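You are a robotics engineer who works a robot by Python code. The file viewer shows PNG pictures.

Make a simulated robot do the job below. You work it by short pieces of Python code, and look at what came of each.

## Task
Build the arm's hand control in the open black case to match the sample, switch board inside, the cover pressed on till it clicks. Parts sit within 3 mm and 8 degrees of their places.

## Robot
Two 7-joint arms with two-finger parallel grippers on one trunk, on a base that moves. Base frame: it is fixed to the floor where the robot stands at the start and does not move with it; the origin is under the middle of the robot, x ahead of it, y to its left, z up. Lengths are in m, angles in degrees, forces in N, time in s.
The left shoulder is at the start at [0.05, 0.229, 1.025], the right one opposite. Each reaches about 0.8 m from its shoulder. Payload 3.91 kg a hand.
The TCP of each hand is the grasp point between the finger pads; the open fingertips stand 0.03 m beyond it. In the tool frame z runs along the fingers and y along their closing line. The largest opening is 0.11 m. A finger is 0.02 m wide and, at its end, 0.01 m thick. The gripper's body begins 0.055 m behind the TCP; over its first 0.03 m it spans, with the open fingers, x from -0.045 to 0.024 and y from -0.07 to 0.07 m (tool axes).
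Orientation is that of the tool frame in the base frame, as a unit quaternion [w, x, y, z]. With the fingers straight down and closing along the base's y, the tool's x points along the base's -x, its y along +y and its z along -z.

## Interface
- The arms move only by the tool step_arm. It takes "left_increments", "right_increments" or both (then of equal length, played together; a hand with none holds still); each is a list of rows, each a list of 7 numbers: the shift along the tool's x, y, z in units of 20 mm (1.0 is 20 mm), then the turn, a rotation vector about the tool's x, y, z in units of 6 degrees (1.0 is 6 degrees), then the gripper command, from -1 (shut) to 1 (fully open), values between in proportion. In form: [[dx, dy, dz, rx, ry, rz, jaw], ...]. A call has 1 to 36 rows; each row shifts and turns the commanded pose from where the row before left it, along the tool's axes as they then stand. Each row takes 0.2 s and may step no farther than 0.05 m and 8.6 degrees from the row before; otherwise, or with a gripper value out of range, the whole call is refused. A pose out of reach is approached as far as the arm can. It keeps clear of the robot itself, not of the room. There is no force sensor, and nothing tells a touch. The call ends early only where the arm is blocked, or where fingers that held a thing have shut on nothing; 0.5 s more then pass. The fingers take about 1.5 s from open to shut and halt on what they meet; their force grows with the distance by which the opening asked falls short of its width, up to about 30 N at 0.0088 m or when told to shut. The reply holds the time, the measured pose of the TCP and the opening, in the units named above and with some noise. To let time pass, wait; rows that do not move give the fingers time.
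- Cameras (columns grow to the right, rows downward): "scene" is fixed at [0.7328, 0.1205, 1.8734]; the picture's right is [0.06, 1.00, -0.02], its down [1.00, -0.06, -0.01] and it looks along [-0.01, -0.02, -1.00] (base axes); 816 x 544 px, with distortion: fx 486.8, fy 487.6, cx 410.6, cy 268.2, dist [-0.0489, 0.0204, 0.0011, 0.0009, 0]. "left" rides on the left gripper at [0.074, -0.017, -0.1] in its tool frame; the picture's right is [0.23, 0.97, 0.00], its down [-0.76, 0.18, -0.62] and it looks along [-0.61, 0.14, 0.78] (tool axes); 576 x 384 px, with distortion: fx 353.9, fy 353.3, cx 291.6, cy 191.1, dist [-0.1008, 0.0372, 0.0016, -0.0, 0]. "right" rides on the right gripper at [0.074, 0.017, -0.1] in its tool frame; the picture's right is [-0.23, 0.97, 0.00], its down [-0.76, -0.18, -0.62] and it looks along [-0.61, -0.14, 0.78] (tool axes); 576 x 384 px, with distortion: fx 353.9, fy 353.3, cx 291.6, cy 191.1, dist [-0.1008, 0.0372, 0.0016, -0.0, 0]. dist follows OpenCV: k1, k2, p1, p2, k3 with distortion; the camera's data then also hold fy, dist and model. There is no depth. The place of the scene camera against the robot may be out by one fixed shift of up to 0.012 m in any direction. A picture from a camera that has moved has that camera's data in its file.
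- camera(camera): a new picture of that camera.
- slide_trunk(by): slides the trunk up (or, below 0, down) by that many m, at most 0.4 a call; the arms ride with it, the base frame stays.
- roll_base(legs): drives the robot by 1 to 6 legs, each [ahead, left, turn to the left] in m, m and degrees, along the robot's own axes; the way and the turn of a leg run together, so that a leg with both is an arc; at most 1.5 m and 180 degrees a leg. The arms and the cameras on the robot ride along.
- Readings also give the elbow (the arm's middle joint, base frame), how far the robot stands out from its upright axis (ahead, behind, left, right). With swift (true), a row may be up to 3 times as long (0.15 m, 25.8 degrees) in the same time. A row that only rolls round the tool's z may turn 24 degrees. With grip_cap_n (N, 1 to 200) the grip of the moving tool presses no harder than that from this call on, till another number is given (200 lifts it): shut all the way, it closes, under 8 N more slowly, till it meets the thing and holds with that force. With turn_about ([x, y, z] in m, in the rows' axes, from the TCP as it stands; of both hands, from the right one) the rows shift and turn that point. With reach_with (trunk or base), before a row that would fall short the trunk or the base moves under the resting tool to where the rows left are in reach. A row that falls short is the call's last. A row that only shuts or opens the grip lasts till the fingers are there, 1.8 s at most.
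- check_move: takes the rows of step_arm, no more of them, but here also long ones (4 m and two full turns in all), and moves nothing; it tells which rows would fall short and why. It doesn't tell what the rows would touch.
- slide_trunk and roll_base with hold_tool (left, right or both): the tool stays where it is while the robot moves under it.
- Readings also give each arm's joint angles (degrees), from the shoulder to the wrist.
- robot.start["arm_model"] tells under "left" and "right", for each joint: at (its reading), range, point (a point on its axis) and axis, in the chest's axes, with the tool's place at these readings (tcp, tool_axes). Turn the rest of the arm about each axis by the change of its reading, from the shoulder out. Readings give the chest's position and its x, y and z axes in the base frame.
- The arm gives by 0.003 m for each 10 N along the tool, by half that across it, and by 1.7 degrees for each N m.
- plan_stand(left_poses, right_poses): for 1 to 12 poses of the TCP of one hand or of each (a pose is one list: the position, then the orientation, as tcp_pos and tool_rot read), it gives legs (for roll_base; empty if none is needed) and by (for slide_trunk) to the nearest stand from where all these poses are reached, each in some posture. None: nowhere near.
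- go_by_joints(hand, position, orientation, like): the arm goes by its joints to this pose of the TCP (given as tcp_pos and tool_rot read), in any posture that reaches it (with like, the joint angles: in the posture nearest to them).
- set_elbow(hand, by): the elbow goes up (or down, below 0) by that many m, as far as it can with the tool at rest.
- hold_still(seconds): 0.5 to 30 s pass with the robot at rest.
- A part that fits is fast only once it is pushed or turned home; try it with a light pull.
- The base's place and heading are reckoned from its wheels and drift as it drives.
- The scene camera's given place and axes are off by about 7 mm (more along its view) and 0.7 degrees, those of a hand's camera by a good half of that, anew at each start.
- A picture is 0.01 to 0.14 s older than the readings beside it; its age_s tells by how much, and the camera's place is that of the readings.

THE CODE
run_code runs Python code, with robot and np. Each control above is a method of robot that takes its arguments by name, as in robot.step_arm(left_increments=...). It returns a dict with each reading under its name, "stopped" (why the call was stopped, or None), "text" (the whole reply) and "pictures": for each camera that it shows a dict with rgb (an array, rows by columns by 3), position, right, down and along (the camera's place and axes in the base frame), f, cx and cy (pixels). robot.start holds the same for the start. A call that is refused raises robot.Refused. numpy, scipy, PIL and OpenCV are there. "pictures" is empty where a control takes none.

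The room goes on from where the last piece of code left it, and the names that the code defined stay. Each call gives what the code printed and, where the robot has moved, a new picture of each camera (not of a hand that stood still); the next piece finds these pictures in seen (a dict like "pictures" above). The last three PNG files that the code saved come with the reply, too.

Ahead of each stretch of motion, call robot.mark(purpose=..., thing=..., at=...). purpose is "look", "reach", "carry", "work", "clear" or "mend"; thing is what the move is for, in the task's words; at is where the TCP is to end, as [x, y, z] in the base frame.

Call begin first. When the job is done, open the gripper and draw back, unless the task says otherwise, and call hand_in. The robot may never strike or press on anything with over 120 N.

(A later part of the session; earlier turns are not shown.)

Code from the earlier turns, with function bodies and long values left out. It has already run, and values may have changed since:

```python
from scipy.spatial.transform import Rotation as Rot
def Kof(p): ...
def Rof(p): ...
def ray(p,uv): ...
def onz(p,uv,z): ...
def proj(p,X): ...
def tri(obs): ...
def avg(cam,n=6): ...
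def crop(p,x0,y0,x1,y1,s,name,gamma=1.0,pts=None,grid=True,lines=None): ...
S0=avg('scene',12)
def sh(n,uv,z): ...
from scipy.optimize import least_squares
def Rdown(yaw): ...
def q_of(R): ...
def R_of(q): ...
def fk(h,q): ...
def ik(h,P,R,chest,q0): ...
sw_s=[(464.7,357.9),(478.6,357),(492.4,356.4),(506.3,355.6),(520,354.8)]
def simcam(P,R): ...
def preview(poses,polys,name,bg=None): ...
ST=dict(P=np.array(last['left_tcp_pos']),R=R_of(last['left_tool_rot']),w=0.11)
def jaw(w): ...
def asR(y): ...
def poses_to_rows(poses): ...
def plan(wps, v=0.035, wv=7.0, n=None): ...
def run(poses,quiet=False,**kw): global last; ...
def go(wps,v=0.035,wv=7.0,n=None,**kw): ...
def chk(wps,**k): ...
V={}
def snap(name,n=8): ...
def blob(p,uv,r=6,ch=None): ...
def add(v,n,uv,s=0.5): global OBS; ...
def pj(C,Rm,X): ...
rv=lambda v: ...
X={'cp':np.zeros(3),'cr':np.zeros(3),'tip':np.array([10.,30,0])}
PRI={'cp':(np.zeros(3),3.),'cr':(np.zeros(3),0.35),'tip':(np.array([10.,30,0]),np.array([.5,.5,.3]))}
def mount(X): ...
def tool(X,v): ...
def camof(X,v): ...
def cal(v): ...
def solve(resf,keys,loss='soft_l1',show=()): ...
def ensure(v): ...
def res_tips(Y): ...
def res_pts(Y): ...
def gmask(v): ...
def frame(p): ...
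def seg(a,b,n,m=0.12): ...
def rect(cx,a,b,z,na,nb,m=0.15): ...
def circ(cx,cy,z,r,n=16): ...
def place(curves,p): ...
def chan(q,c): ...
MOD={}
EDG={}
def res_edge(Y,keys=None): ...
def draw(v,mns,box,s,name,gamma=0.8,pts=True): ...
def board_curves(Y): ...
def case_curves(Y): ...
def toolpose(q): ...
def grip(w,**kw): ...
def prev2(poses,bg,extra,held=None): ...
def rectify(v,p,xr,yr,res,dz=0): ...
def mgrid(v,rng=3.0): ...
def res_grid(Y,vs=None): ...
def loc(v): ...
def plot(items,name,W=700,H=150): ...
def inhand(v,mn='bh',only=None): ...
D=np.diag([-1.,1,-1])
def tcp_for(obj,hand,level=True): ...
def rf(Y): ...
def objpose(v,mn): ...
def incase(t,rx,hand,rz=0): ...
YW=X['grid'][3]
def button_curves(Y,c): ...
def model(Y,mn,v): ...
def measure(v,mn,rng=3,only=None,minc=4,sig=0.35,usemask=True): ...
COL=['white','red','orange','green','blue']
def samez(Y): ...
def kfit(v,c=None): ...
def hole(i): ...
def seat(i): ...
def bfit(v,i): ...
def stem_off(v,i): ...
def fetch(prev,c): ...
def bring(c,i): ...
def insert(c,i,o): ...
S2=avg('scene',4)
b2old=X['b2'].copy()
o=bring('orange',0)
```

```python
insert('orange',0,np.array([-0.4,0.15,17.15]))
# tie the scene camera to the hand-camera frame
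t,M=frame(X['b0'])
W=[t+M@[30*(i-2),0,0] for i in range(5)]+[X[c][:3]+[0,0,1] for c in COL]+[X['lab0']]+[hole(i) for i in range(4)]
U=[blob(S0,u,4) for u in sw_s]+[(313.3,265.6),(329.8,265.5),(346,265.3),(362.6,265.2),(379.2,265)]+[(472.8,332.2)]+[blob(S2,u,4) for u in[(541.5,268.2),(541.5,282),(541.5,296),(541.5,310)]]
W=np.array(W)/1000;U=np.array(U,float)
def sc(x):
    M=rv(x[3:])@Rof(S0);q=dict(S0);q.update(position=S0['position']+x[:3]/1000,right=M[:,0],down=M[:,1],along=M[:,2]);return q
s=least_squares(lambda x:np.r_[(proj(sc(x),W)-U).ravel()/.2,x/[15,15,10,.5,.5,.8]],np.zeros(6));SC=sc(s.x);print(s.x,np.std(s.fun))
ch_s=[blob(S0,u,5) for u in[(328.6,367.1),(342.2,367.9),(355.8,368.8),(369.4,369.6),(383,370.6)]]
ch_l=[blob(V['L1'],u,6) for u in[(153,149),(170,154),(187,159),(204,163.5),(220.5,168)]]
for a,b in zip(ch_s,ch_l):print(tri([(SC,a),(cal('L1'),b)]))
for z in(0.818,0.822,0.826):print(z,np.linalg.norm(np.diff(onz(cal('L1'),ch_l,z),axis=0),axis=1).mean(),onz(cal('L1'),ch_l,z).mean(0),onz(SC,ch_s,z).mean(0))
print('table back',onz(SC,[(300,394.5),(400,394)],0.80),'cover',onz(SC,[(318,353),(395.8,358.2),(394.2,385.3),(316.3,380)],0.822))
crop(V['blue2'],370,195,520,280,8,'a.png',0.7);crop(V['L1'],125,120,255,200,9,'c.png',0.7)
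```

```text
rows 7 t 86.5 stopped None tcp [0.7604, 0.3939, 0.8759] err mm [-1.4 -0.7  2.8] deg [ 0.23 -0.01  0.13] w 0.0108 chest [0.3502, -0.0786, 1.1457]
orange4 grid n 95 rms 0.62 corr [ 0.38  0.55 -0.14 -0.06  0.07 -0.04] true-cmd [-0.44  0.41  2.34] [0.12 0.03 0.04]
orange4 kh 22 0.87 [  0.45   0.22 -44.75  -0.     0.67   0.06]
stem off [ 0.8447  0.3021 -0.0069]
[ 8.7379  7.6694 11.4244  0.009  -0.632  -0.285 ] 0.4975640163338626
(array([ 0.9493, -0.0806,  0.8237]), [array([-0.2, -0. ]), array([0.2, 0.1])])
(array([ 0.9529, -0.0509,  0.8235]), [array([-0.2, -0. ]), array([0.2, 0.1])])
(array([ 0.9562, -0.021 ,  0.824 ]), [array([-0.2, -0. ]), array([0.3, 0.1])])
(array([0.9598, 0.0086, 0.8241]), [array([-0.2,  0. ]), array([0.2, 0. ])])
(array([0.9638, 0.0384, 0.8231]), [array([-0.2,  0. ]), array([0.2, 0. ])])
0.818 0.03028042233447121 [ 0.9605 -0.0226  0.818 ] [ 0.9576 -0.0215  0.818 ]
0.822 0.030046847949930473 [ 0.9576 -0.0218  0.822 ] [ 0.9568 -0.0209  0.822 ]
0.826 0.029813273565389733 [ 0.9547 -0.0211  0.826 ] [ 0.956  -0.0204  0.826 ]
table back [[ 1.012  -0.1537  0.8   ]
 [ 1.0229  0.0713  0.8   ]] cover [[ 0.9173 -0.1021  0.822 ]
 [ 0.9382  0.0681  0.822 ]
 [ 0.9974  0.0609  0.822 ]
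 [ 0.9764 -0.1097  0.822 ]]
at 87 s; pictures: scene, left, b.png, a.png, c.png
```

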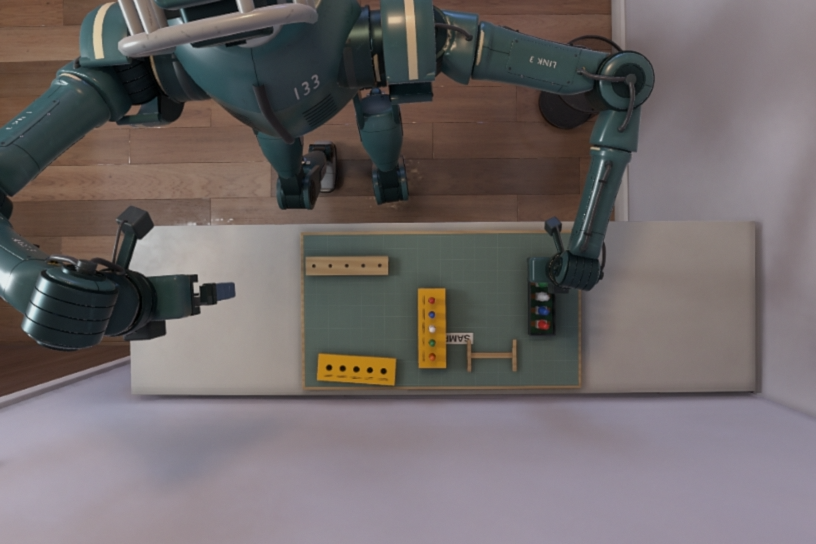

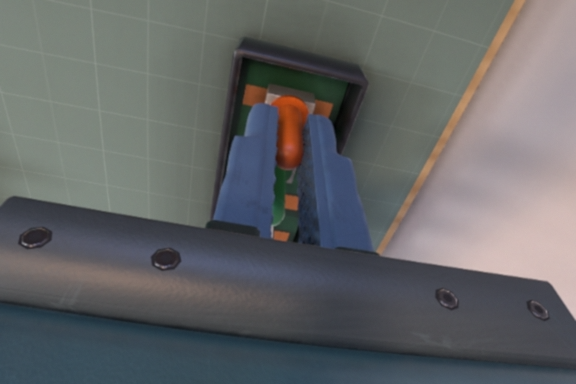

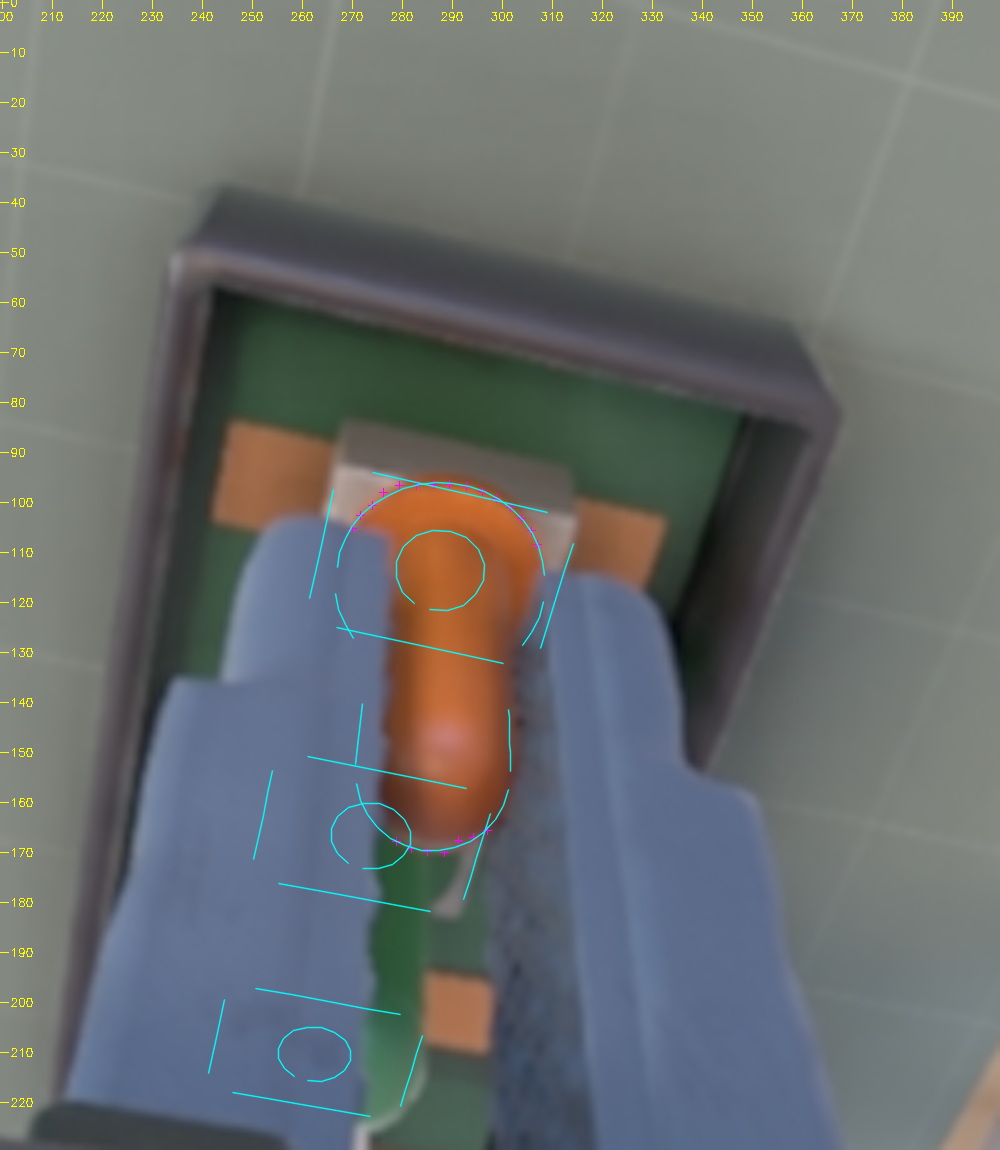

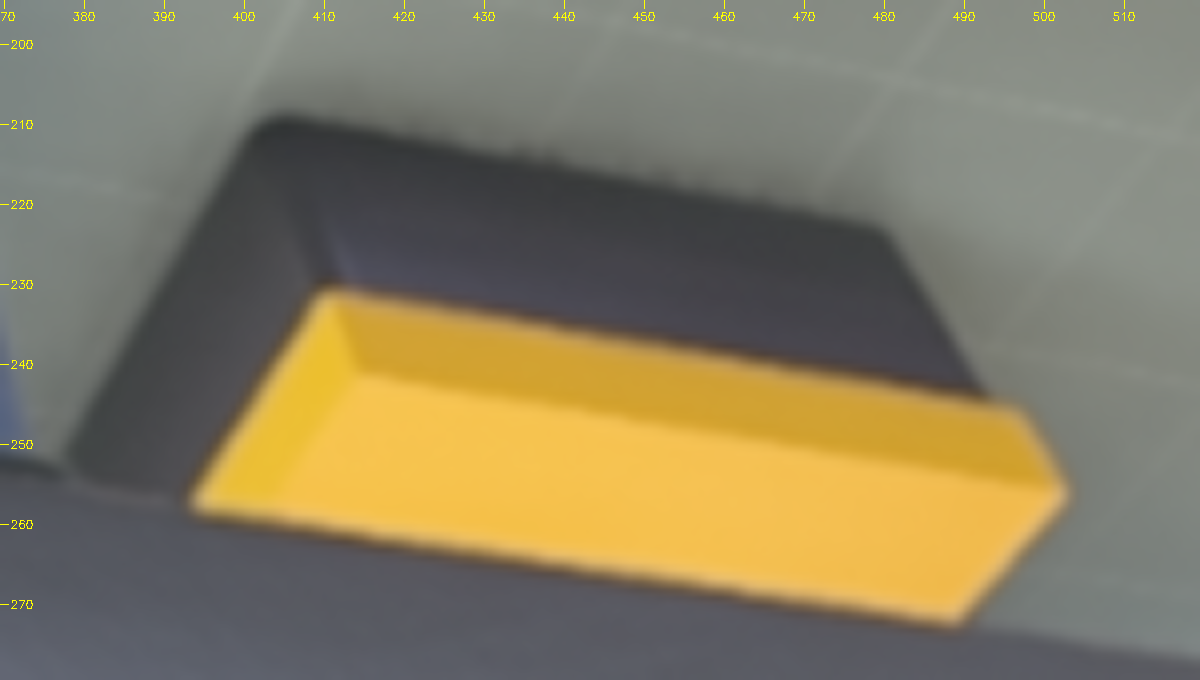

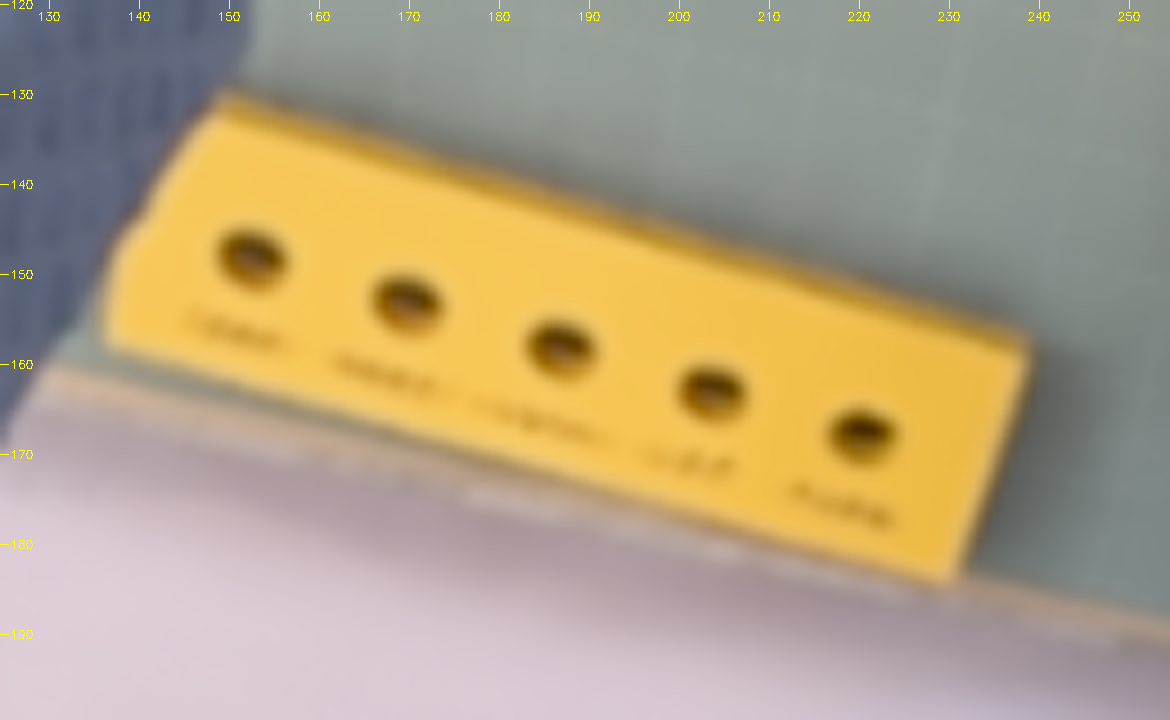

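```python
crop(S0,726,360,816,440,10,'a.png',1.5);crop(S0,595,120,655,235,8,'b.png',1)
p,r=mount(X);ct=dict(V['L1']);ct.update(position=p,right=r[:,0],down=r[:,1],along=r[:,2])
print('rail corners',onz(ct,[(13,197),(547,281)],-0.055))
print('wrist front at board (tcp x .9466)',onz(SC,[(516,406)],1.076))
S3=avg('scene',6);crop(S3,0,190,250,360,5,'c.png',0.6)
```

```text
rail corners [[ 0.0217 -0.0547 -0.055 ]
 [ 0.0224  0.0553 -0.055 ]]
wrist front at board (tcp x .9466) [[0.9826 0.2775 1.076 ]]
at 87 s; pictures: a.png, b.png, c.png
```

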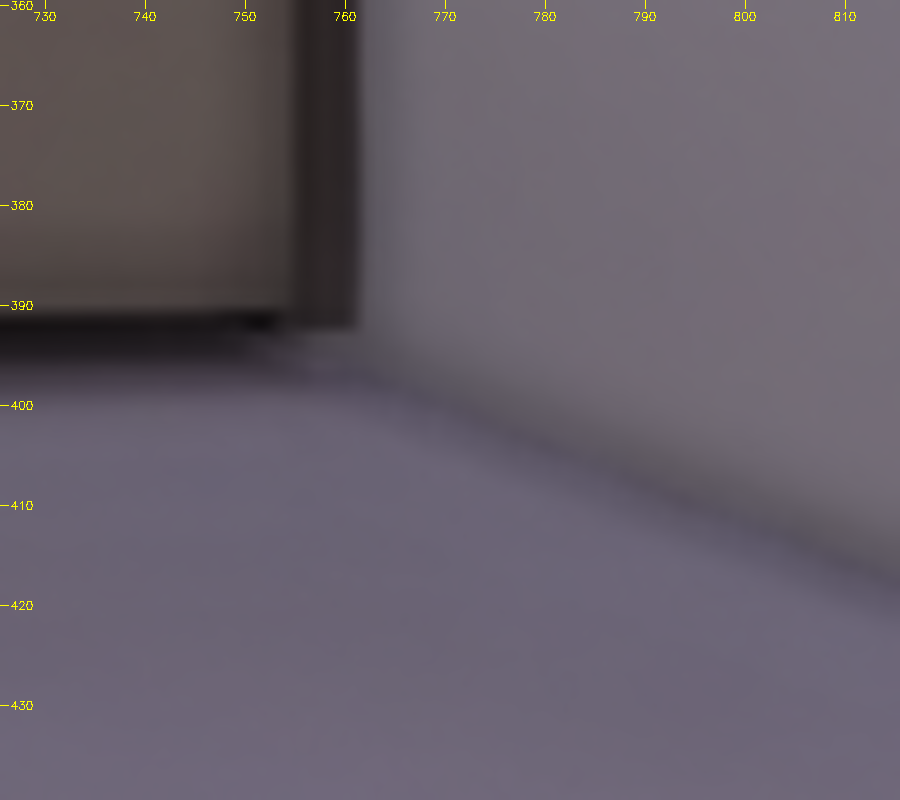

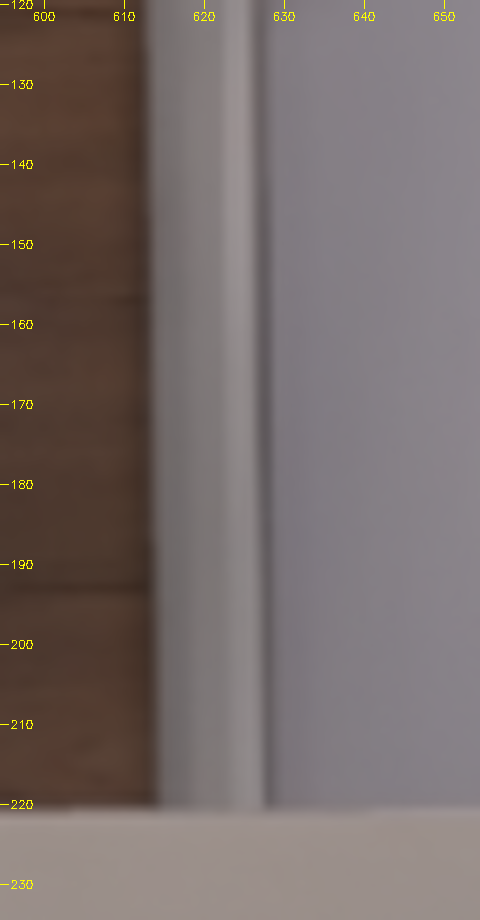

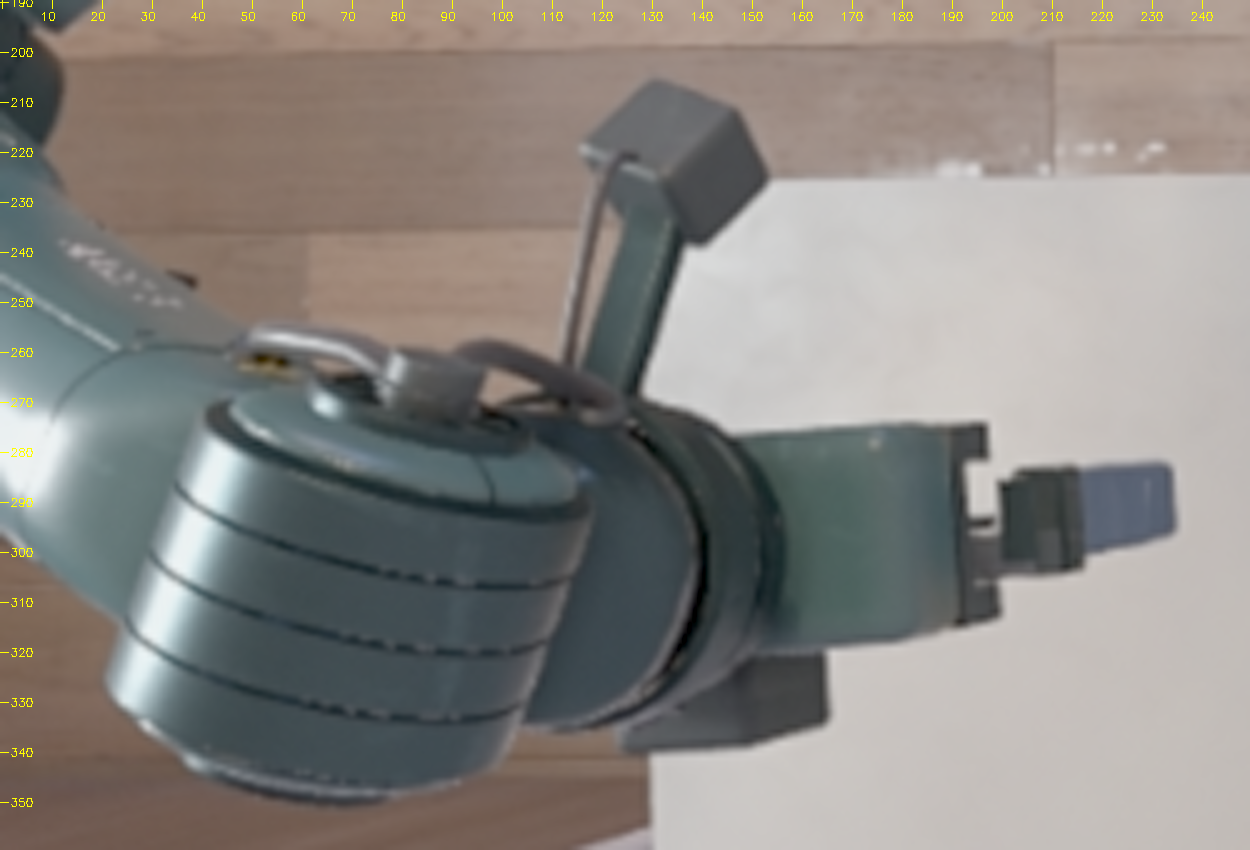

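```python
tg,Mg=frame(X['grid']);g=lambda p:((np.array(p)*1000-tg)@Mg).round(1)
print('baseboard foot',g(onz(SC,[(612.7,125),(614.2,215)],0)))
for z in(0.07,0.10):print('baseboard top',z,g(onz(SC,[(623.5,200),(627.3,200)],z)))
print('table back',g(onz(SC,[(300,394.5),(400,394),(740,390.5),(755,380),(761.5,380)],0.80)))
d=ray(SC,[(780,403),(800,410),(815,415.5)])@Mg;o=(SC['position']*1000-tg)@Mg
for yw_ in(620,640,660):print(yw_,(o+d*((yw_-o[1])/d[:,1])[:,None]).round(0)[:,0])
print('cover',g([0.9565,-0.021,0.824]),'tray rim',g(onz(SC,[(356,386),(356,389.5)],0.814)))
crop(V['L1'],476,220,576,310,9,'a.png',1.2)
```

```text
baseboard foot [[-603.   588.4 -812. ]
 [-252.7  589.2 -812. ]]
baseboard top 0.07 [[-301.4  596.5 -742. ]
 [-301.3  610.8 -742. ]]
baseboard top 0.1 [[-297.3  583.8 -712. ]
 [-297.3  597.9 -712. ]]
table back [[ 226.4 -441.4  -12. ]
 [ 225.5 -216.1  -12. ]
 [ 224.9  548.4  -12. ]
 [ 201.7  582.6  -12. ]
 [ 201.8  597.4  -12. ]]
620 [247. 245. 245.]
640 [254. 253. 253.]
660 [262. 261. 260.]
cover [ 164.  -311.8   12. ] tray rim [[ 203.8 -312.8    2. ]
 [ 211.6 -312.9    2. ]]
at 87 s; pictures: a.png
```

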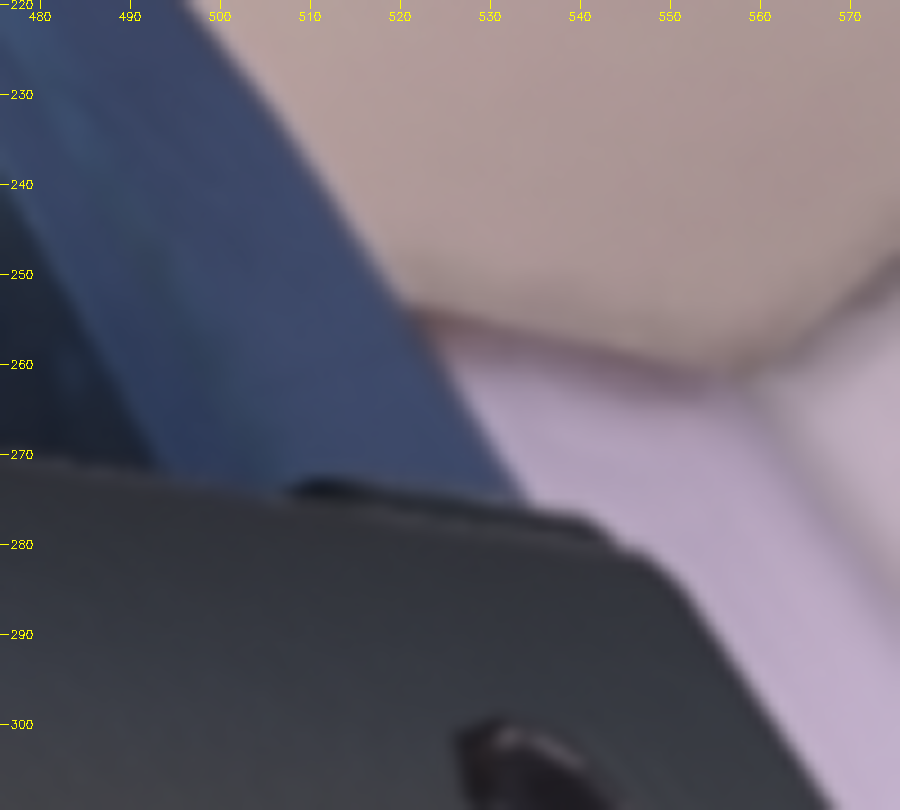

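```python
CV=np.array([0.9565,-0.021,0.8237]);yc=-96.95
P0=ST['P']+[0,0,0.0022]
wps=[(P0+[0,0,0.034],YW,0.022,0.022),(P0+[0.01,-0.028,0.058],YW-4,0.026,0.032),([0.85,0.21,0.948],-52,0.06),([0.938,0.035,0.93],yc,0.076)]
chk(wps+[(CV+[0,0,0.05],yc,0.072),(CV+[0,0,0.02],yc,0.072)],v=0.045,wv=8)
robot.mark(purpose='clear',thing='orange button',at=(P0+[0,0,0.035]).tolist())
run([(P0,ST['R'],0.022),(P0,ST['R'],0.022)])
robot.mark(purpose='reach',thing='cover',at=(CV+[0,0,0.02]).tolist())
go(wps,v=0.045,wv=8)
snap('C1');loc('C1')
crop(V['C1'],180,0,420,250,5,'a.png',0.9)
S4=avg('scene',6);crop(S4,505,240,585,345,8,'b.png',0.7,pts=proj(SC,np.array([hole(i)+[0,0,32.7] for i in range(5)])/1000))
```

```text
every row is in reach
rows 2 t 87.2 stopped None tcp [0.7604, 0.3938, 0.8757] err mm [-1.4 -0.8  0.4] deg [ 0.23 -0.01  0.13] w 0.0218 chest [0.3505, -0.0784, 1.1455]
rows 17 t 91.0 stopped None tcp [0.9379, 0.0365, 0.9297] err mm [-0.1  1.5 -0.3] deg [0.   0.   0.06] w 0.0758 chest [0.3507, -0.0787, 1.1417]
C1 grid n 98 rms 0.68 corr [ 0.23 -1.   -0.09  0.13  0.09  0.13] true-cmd [ 0.39 -0.5  -0.21] [0.14 0.15 0.1 ]
at 91 s; pictures: scene, left, a.png, b.png
```

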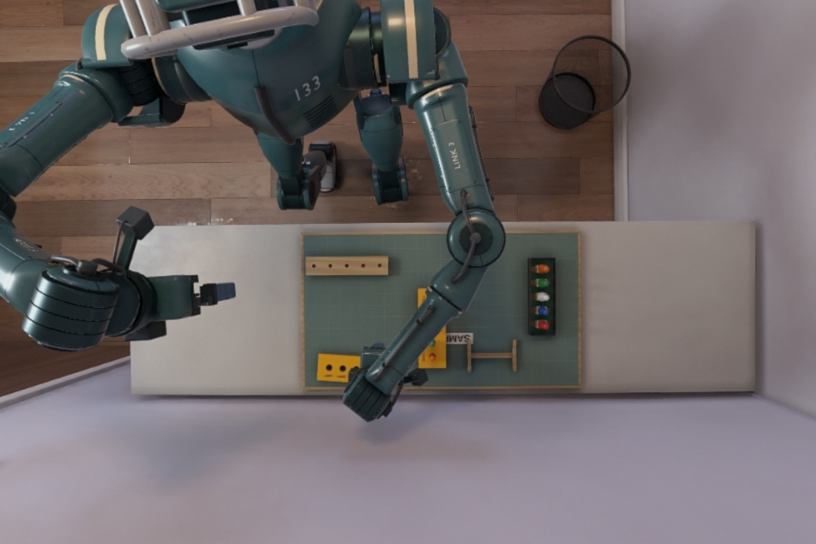

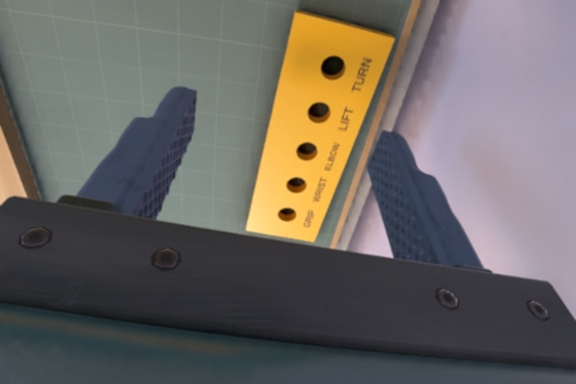

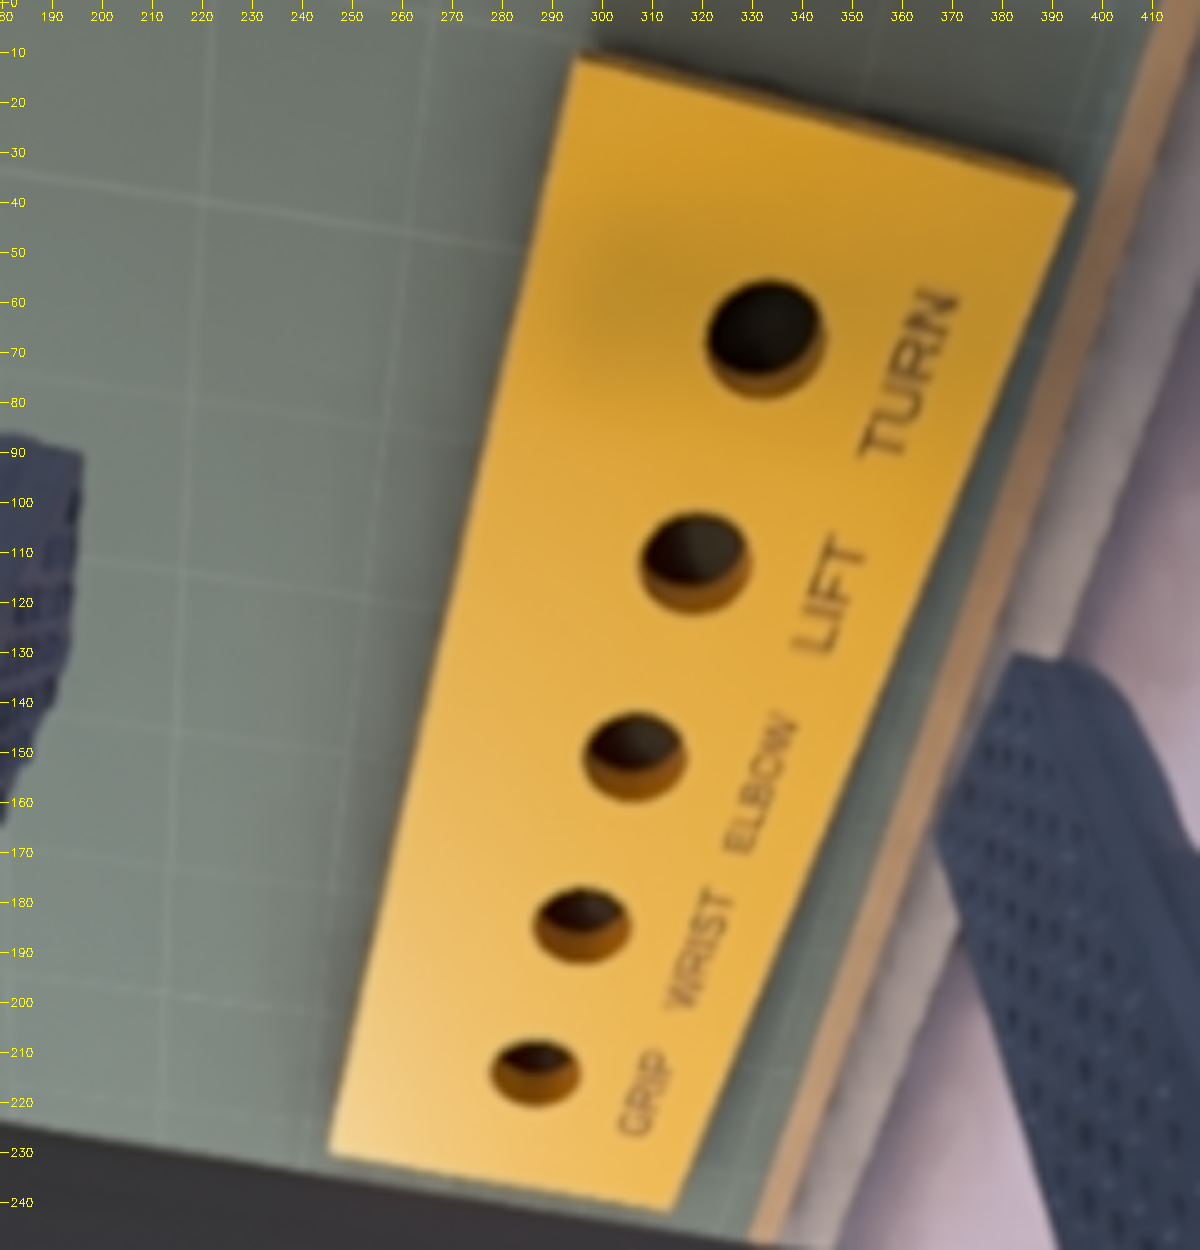

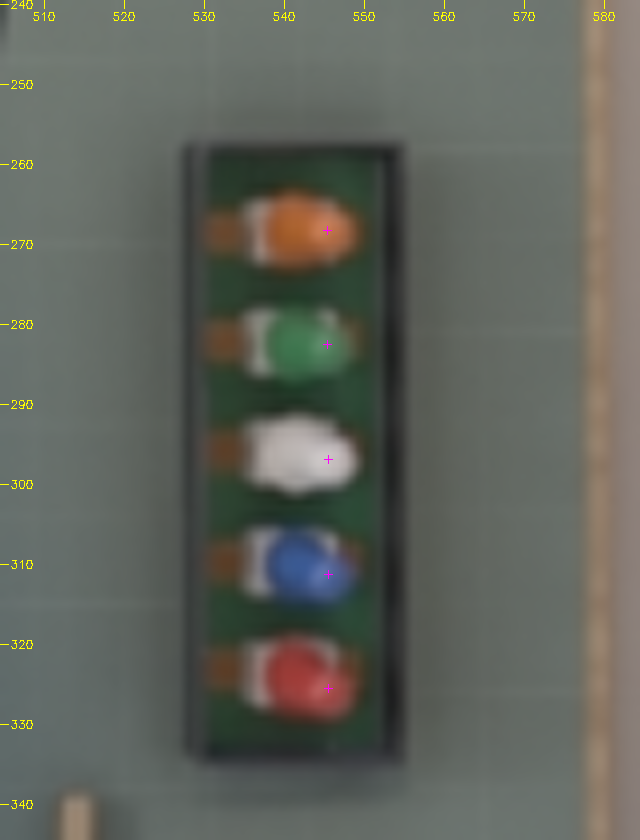

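```python
def cover_curves(Y):
    L,W,rh,T=Y['vshape'];cs=rect(0,L,W,0,24,10);meta=[(1,'yel')]*4
    for i in range(5):cs+=[circ(30*(i-2),0,0,rh,24)];meta+=[(-1,'g')]
    return cs,meta
X['vshape']=np.array([171,59,7.5,7.]);PRI['vshape']=(X['vshape'].copy(),np.array([3,3,1,1.]))
X['cv']=np.r_[CV*1000,yc];MOD['cv']=(cover_curves,'cv',False)
for rng in(3,1.5,1.0):
    n=measure('C1','cv',rng),measure('L1','cv',min(rng,1.5),only=[2,3],sig=.5)
    e=solve(lambda Y:res_edge(Y,[('C1','cv'),('L1','cv')]),['cv','vshape'],loss='cauchy',show=['cv','vshape'] if rng==1 else ())
print(n,e)
cam=camof(X,'C1');cs=[pj(*cam,c) for c in model(X,'cv','C1')[0]]
cs+=[pj(*cam,c) for c in place([circ(30*(i-2),0,-7,X['vshape'][2],24)[np.r_[20:24,0:5]] for i in range(5)],X['cv'])]
crop(V['C1'],230,0,410,250,5,'a.png',0.9,lines=cs)
# sample cover height
print(tri([(cal('blue2'),np.array((503.3,256))),(cal('L2'),np.array((165,128.5))),(cal('K1'),np.array((525.5,209)))]))
crop(V['K1'],400,165,540,275,8,'b.png',0.8);crop(V['L2'],120,110,220,235,8,'c.png',0.8)
```

```text
cv [956.9  -21.17 824.02 -97.05] +- [0.03 0.1  0.17 0.03]
vshape [171.04  58.76   7.4    7.  ] +- [0.19 0.09 0.03 1.  ]
(175, 33) 0.4641736255200402
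(array([0.791 , 0.1845, 0.8404]), [array([ 0.5, -1. ]), array([-0. ,  0.9]), array([ 0.1, -0.2])])
at 91 s; pictures: a.png, b.png, c.png
```

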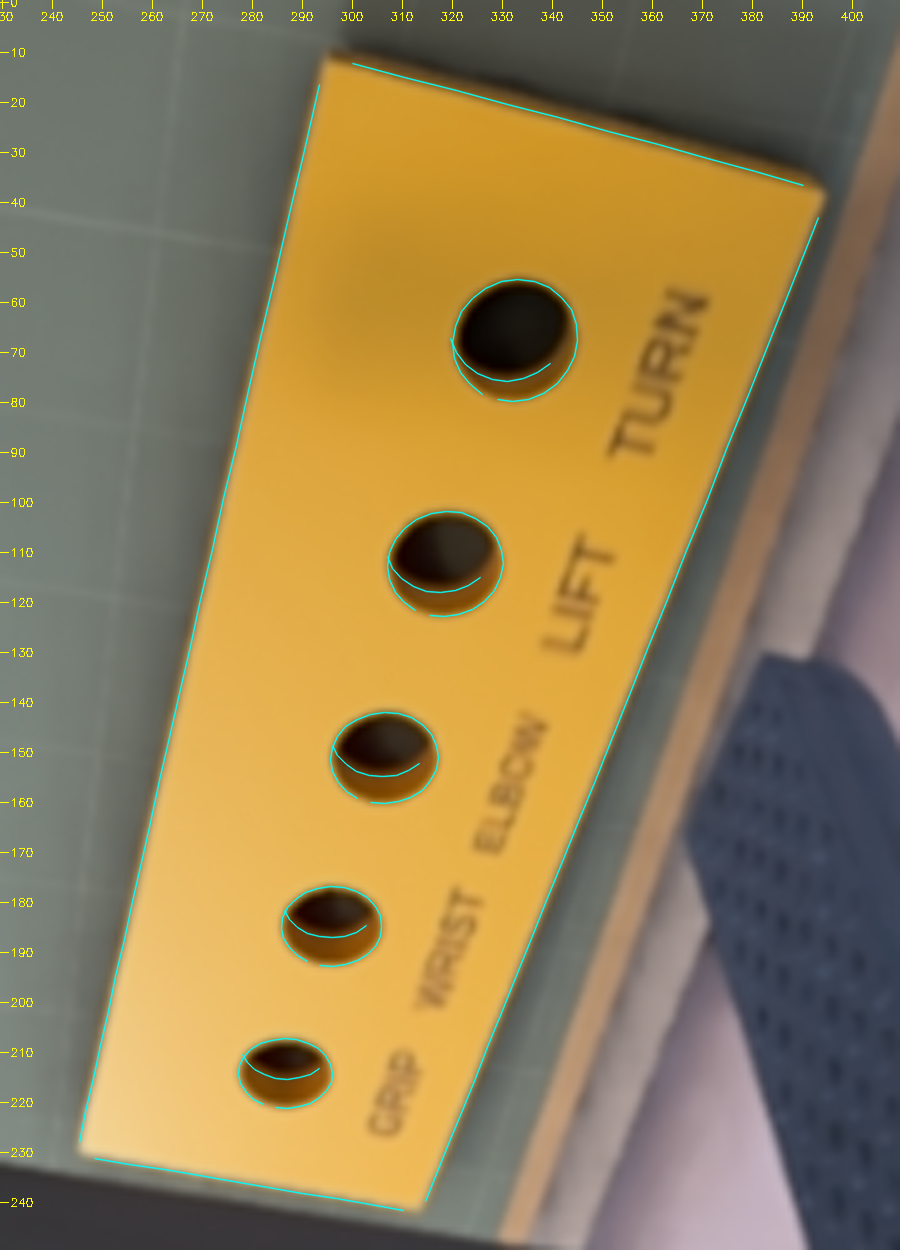

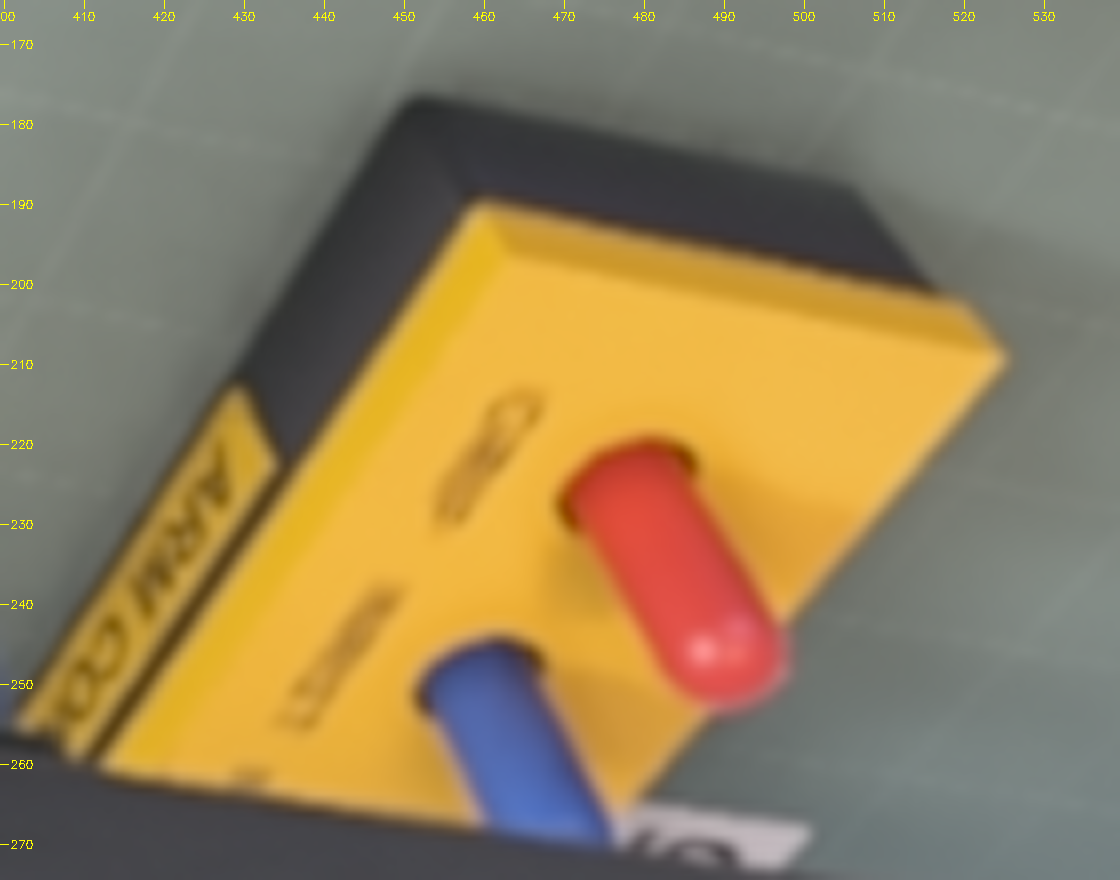

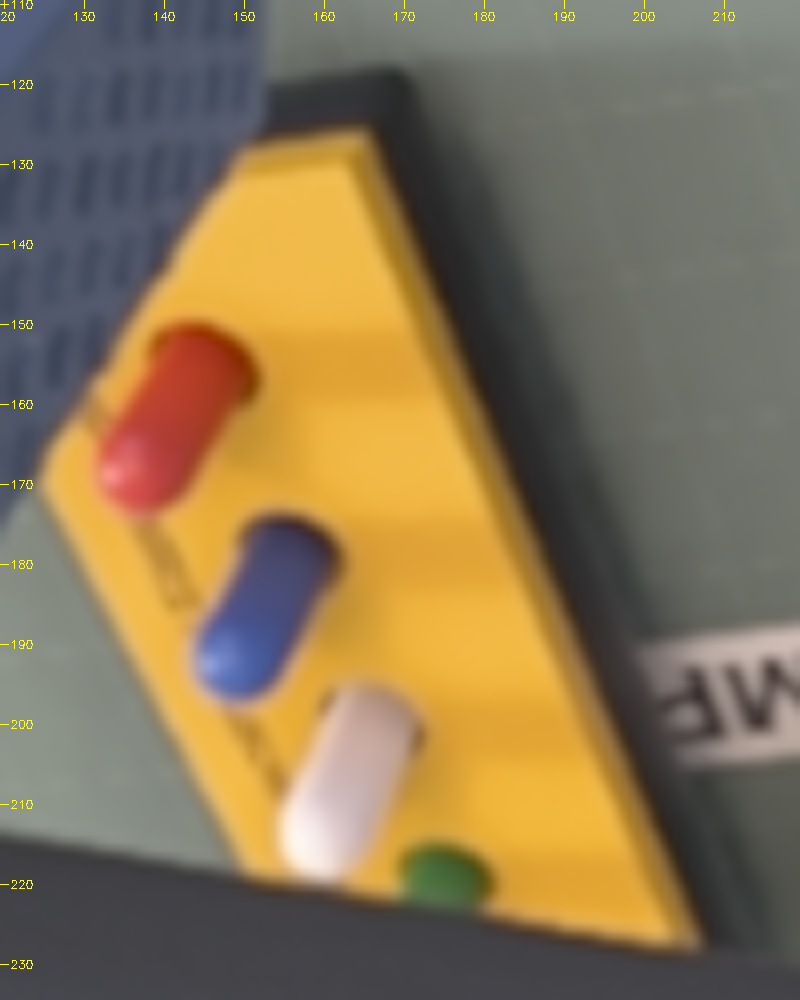

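```python
X['vshape'][3]=8;PRI['vshape'][0][3]=8
print('sample top',tri([(cal('blue2'),np.array((503.1,256.3))),(cal('L2'),np.array((162.7,130))),(cal('K1'),np.array((525.3,209)))]))
G=X['cv'][:3]/1000+[0,0,0.0205];yc=X['cv'][3]
go([(G+[0,0,0.028],yc,0.071),(G,yc,0.069,0.012)],v=0.028)
snap('C2');P,Rm=loc('C2');print('off',(P-G)*1000)
assert np.abs(P-G).max()<0.0018
grip(0.0,grip_cap_n=20)
snap('C3');loc('C3')
MOD['vh']=(cover_curves,'vh',True)
P,Rm=tool(X,'C3');t=D@Rm.T@(X['cv'][:3]-P*1000);print('expected',t)
X['vh']=np.r_[t,0,0,0];PRI['vh']=(X['vh'].copy(),np.array([3,3,.2,2,.3,1.]))
inhand('C3','vh')
draw('C3',['vh'],(160,0,440,260),4,'a.png',0.9)
```

```text
sample top (array([0.7904, 0.1828, 0.842 ]), [array([ 0.1, -0.2]), array([-0., -0.]), array([-0.1,  0.2])])
rows 7 t 92.8 stopped None tcp [0.9572, -0.0223, 0.844] err mm [ 0.3 -1.1 -0.5] deg [0.01 0.16 0.15] w 0.0697 chest [0.3497, -0.0789, 1.146]
C2 grid n 25 rms 1.21 corr [ 0.26  1.32  0.19 -0.01  0.03  0.03] true-cmd [ 0.13  0.27 -0.28] [-0.01  0.2   0.16]
off [ 0.1262  0.2679 -0.279 ]
rows 1 t 93.7 stopped None tcp [0.9572, -0.0222, 0.844] err mm [ 0.3 -1.  -0.5] deg [0.01 0.16 0.15] w 0.0578 chest [0.3497, -0.0789, 1.146]
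C3 grid n 30 rms 1.15 corr [0.22 1.11 0.34 0.   0.02 0.  ] true-cmd [ 0.09  0.17 -0.14] [0.01 0.18 0.13]
expected [  0.1738  -0.0038 -20.3592]
C3 vh 94 0.69 [  0.95   0.23 -21.1   -0.11  -0.25  -0.38]
at 94 s; pictures: scene, left, a.png
```

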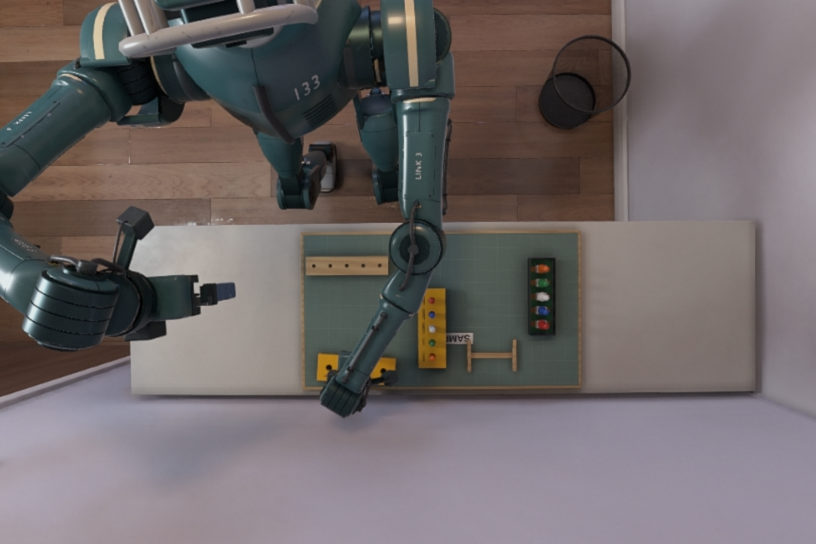

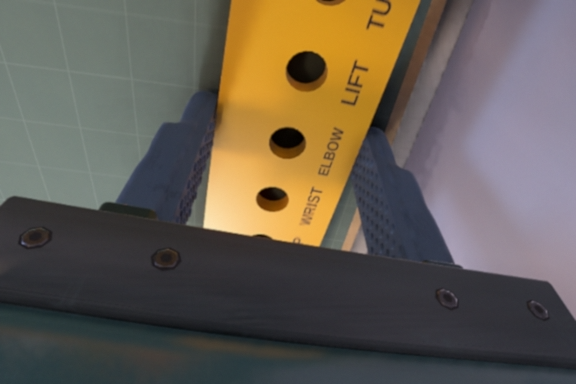

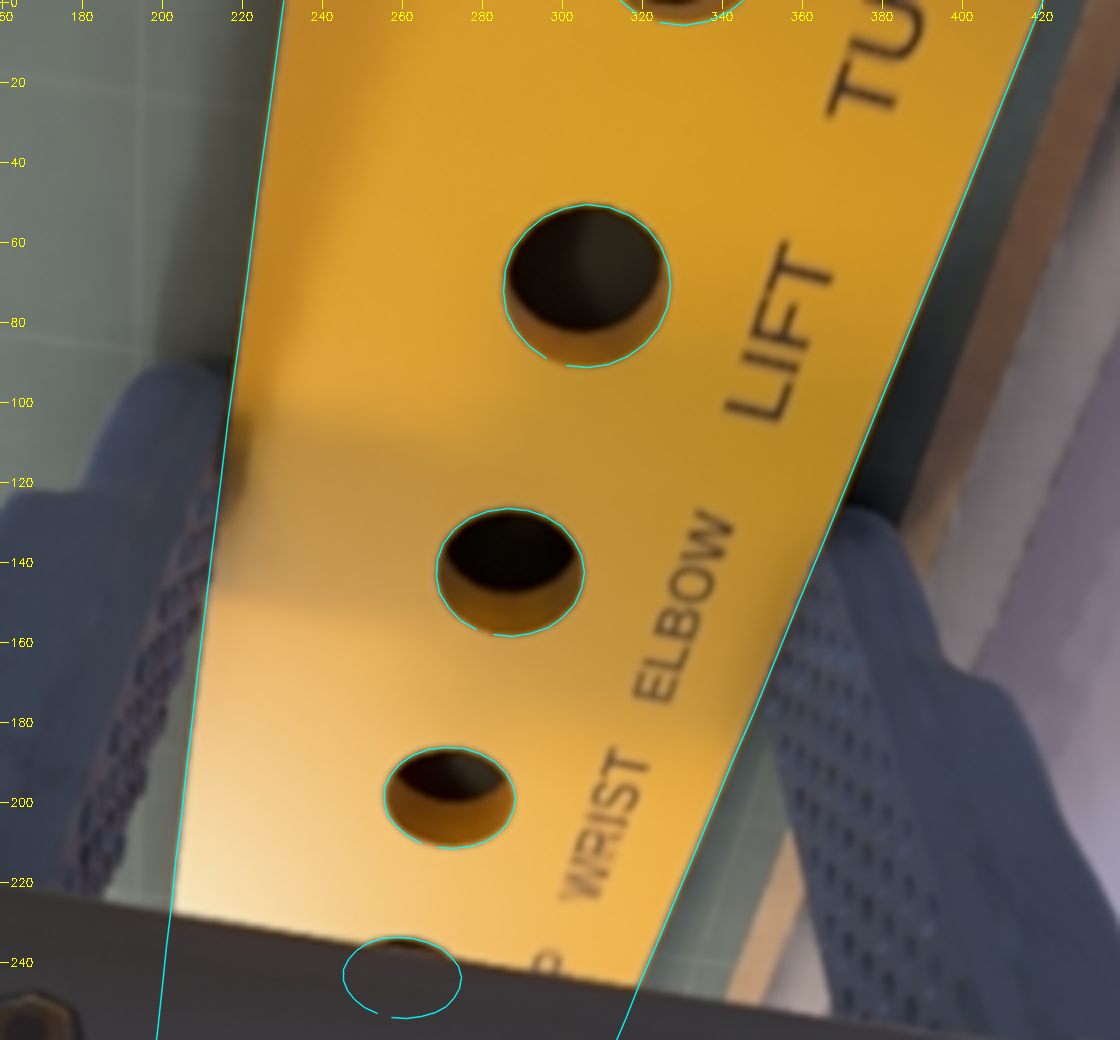

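```python
X['yb']=np.zeros(1)
measure('C2','cv',1.5);measure('C3','vh',1.5)
def res_cov(Y,keys):
    out=[]
    for (v,mn),r in zip(keys,res_edge(Y,keys)):
        E,sig=EDG[(v,mn)];out.append(r-Y['yb'][0]*(E[:,0]<68)/sig)
    return out
print(solve(lambda Y:res_cov(Y,[('C1','cv'),('L1','cv'),('C2','cv'),('C3','vh')])+res_grid(Y,['C1','C2']),['cv','vshape','yb','vh','v_C1','v_C2'],loss='cauchy',show=['cv','vshape','yb','vh','v_C1','v_C2']))
P,Rm=tool(X,'C2');print('expected',D@Rm.T@(X['cv'][:3]-P*1000),np.degrees(Rot.from_matrix(D@Rm.T@frame(X['cv'])[1]).as_rotvec()))
it=[]
for v,nm,xr,yr,ax in[('orange4','-y',(-78,-60),(-36,-20),0),('orange4','+y',(-78,-60),(20,36),0),('orange3','-y',(-78,-60),(-36,-20),0),('orange3','+y',(-78,-60),(20,36),0),('K4','-y',(45,70),(-36,-20),0),('K4','+y',(45,65),(20,36),0),('orange4','-x',(-92,-76),(-15,15),1),('K4','+x',(76,92),(-25,-20),1),('orange3','-x',(-92,-76),(-15,15),1),('L8','+x',(76,92),(0,20),1)]:
    im,m,xs,ys=rectify(v,X['c0'],xr,yr,.1);it.append((v+nm,ys if ax==0 else xs,im.mean(2).mean(ax)))
plot(it,'a.png')
```

```text
cv [956.82 -21.27 823.72 -97.06] +- [0.06 0.1  0.16 0.04]
vshape [170.62  58.09   7.42   8.  ] +- [0.21 0.13 0.01 1.  ]
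yb [0.33] +- [0.11]
vh [  0.73   0.17 -20.65  -0.08  -0.13  -0.01] +- [0.07 0.03 0.13 0.04 0.23 0.13]
v_C1 [ 0.38 -1.11 -0.49  0.12  0.19  0.1 ] +- [0.12 0.13 0.19 0.06 0.06 0.03]
v_C2 [ 0.29  1.32  0.33  0.03 -0.01  0.01] +- [0.07 0.09 0.15 0.07 0.06 0.04]
0.5854012434572538
expected [  0.3936  -0.1292 -20.6633] [ 0.1613 -0.006  -0.1477]
at 94 s; pictures: a.png
```

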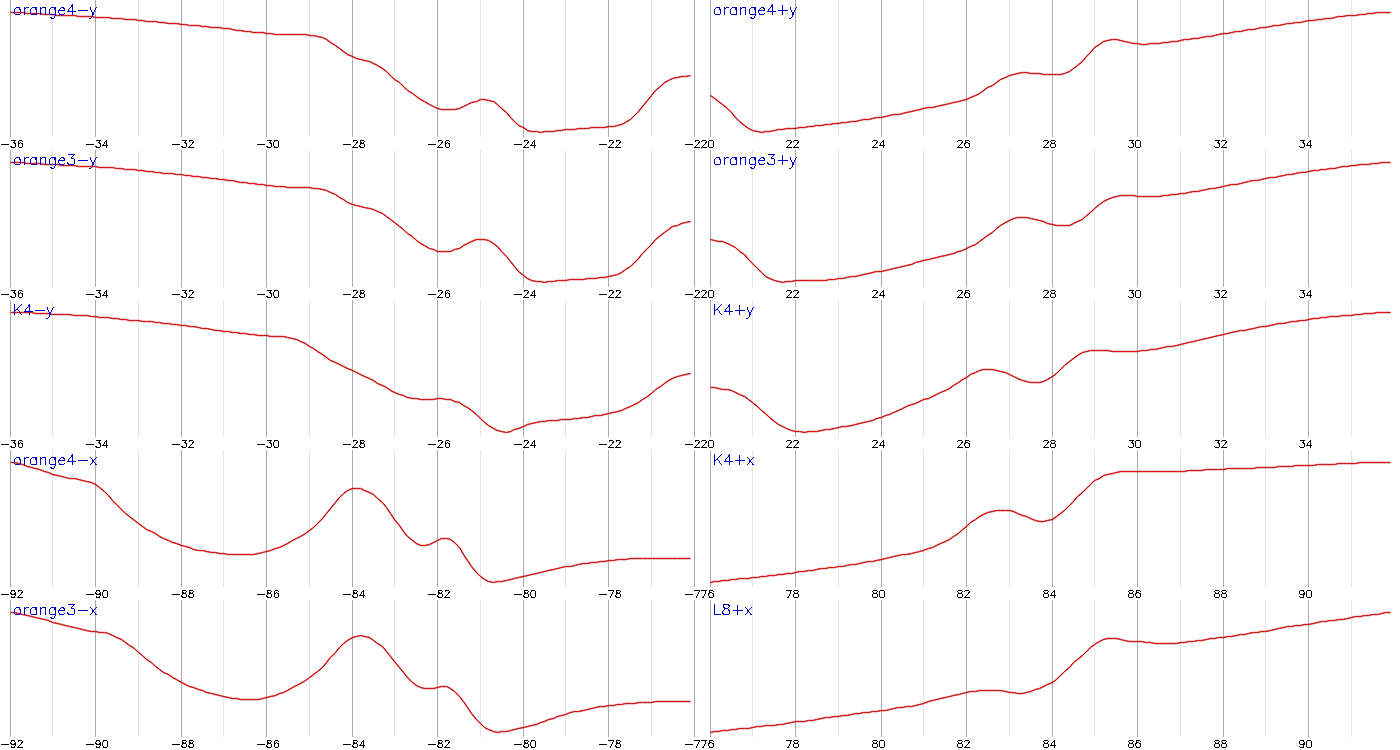

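```python
tc,Mc=frame(X['c0']);X['c0']=np.r_[tc+Mc@[0.15,-0.03,0],-3.2]
X['vh']=np.array([0.6,0.15,-20.65,-0.08,-0.05,0.]);X['vshape'][:2]+=0.25;PRI['vh']=(X['vh'].copy(),np.array([3,3,.3,2,.3,1.]))
Pt,Rt=incase([0,-0.1,8],0,X['vh']);P0=ST['P']
robot.mark(purpose='carry',thing='cover',at=Pt.tolist())
wps=[(P0+[-0.002,0,0.03],yc,0,0.018),([0.925,0.0,0.928],-85,0,0.028),([0.86,0.19,0.945],-42,0),(Pt+[0.002,-0.035,0.07],-6,0),(Pt+[0,0,0.052],Rt,0,0.02),(Pt+[0,0,0.039],Rt,0,0.01)]
chk(wps,v=0.035)
go(wps,v=0.035)
snap('C4');loc('C4');inhand('C4','vh');print(objpose('C4','vh'))
draw('C4',['vh'],(160,0,440,260),4,'a.png',0.9)
```

```text
every row is in reach
rows 21 t 98.3 stopped None tcp [0.8192, 0.3929, 0.9006] err mm [-0.7  0.7 -1. ] deg [ 0.29 -0.12  0.14] w 0.0578 chest [0.3485, -0.0785, 1.1456]
C4 grid n 56 rms 0.57 corr [-0.39 -0.69 -0.01 -0.05  0.08 -0.03] true-cmd [-0.16  0.04 -0.2 ] [0.22 0.03 0.03]
C4 vh 93 0.55 [  0.84   0.19 -20.87  -0.12  -0.1   -0.22]
(array([ 0.0561,  0.0541, 46.583 ]), array([ 0.168 , -0.1779, -0.0088]))
at 98 s; pictures: scene, left, a.png
```

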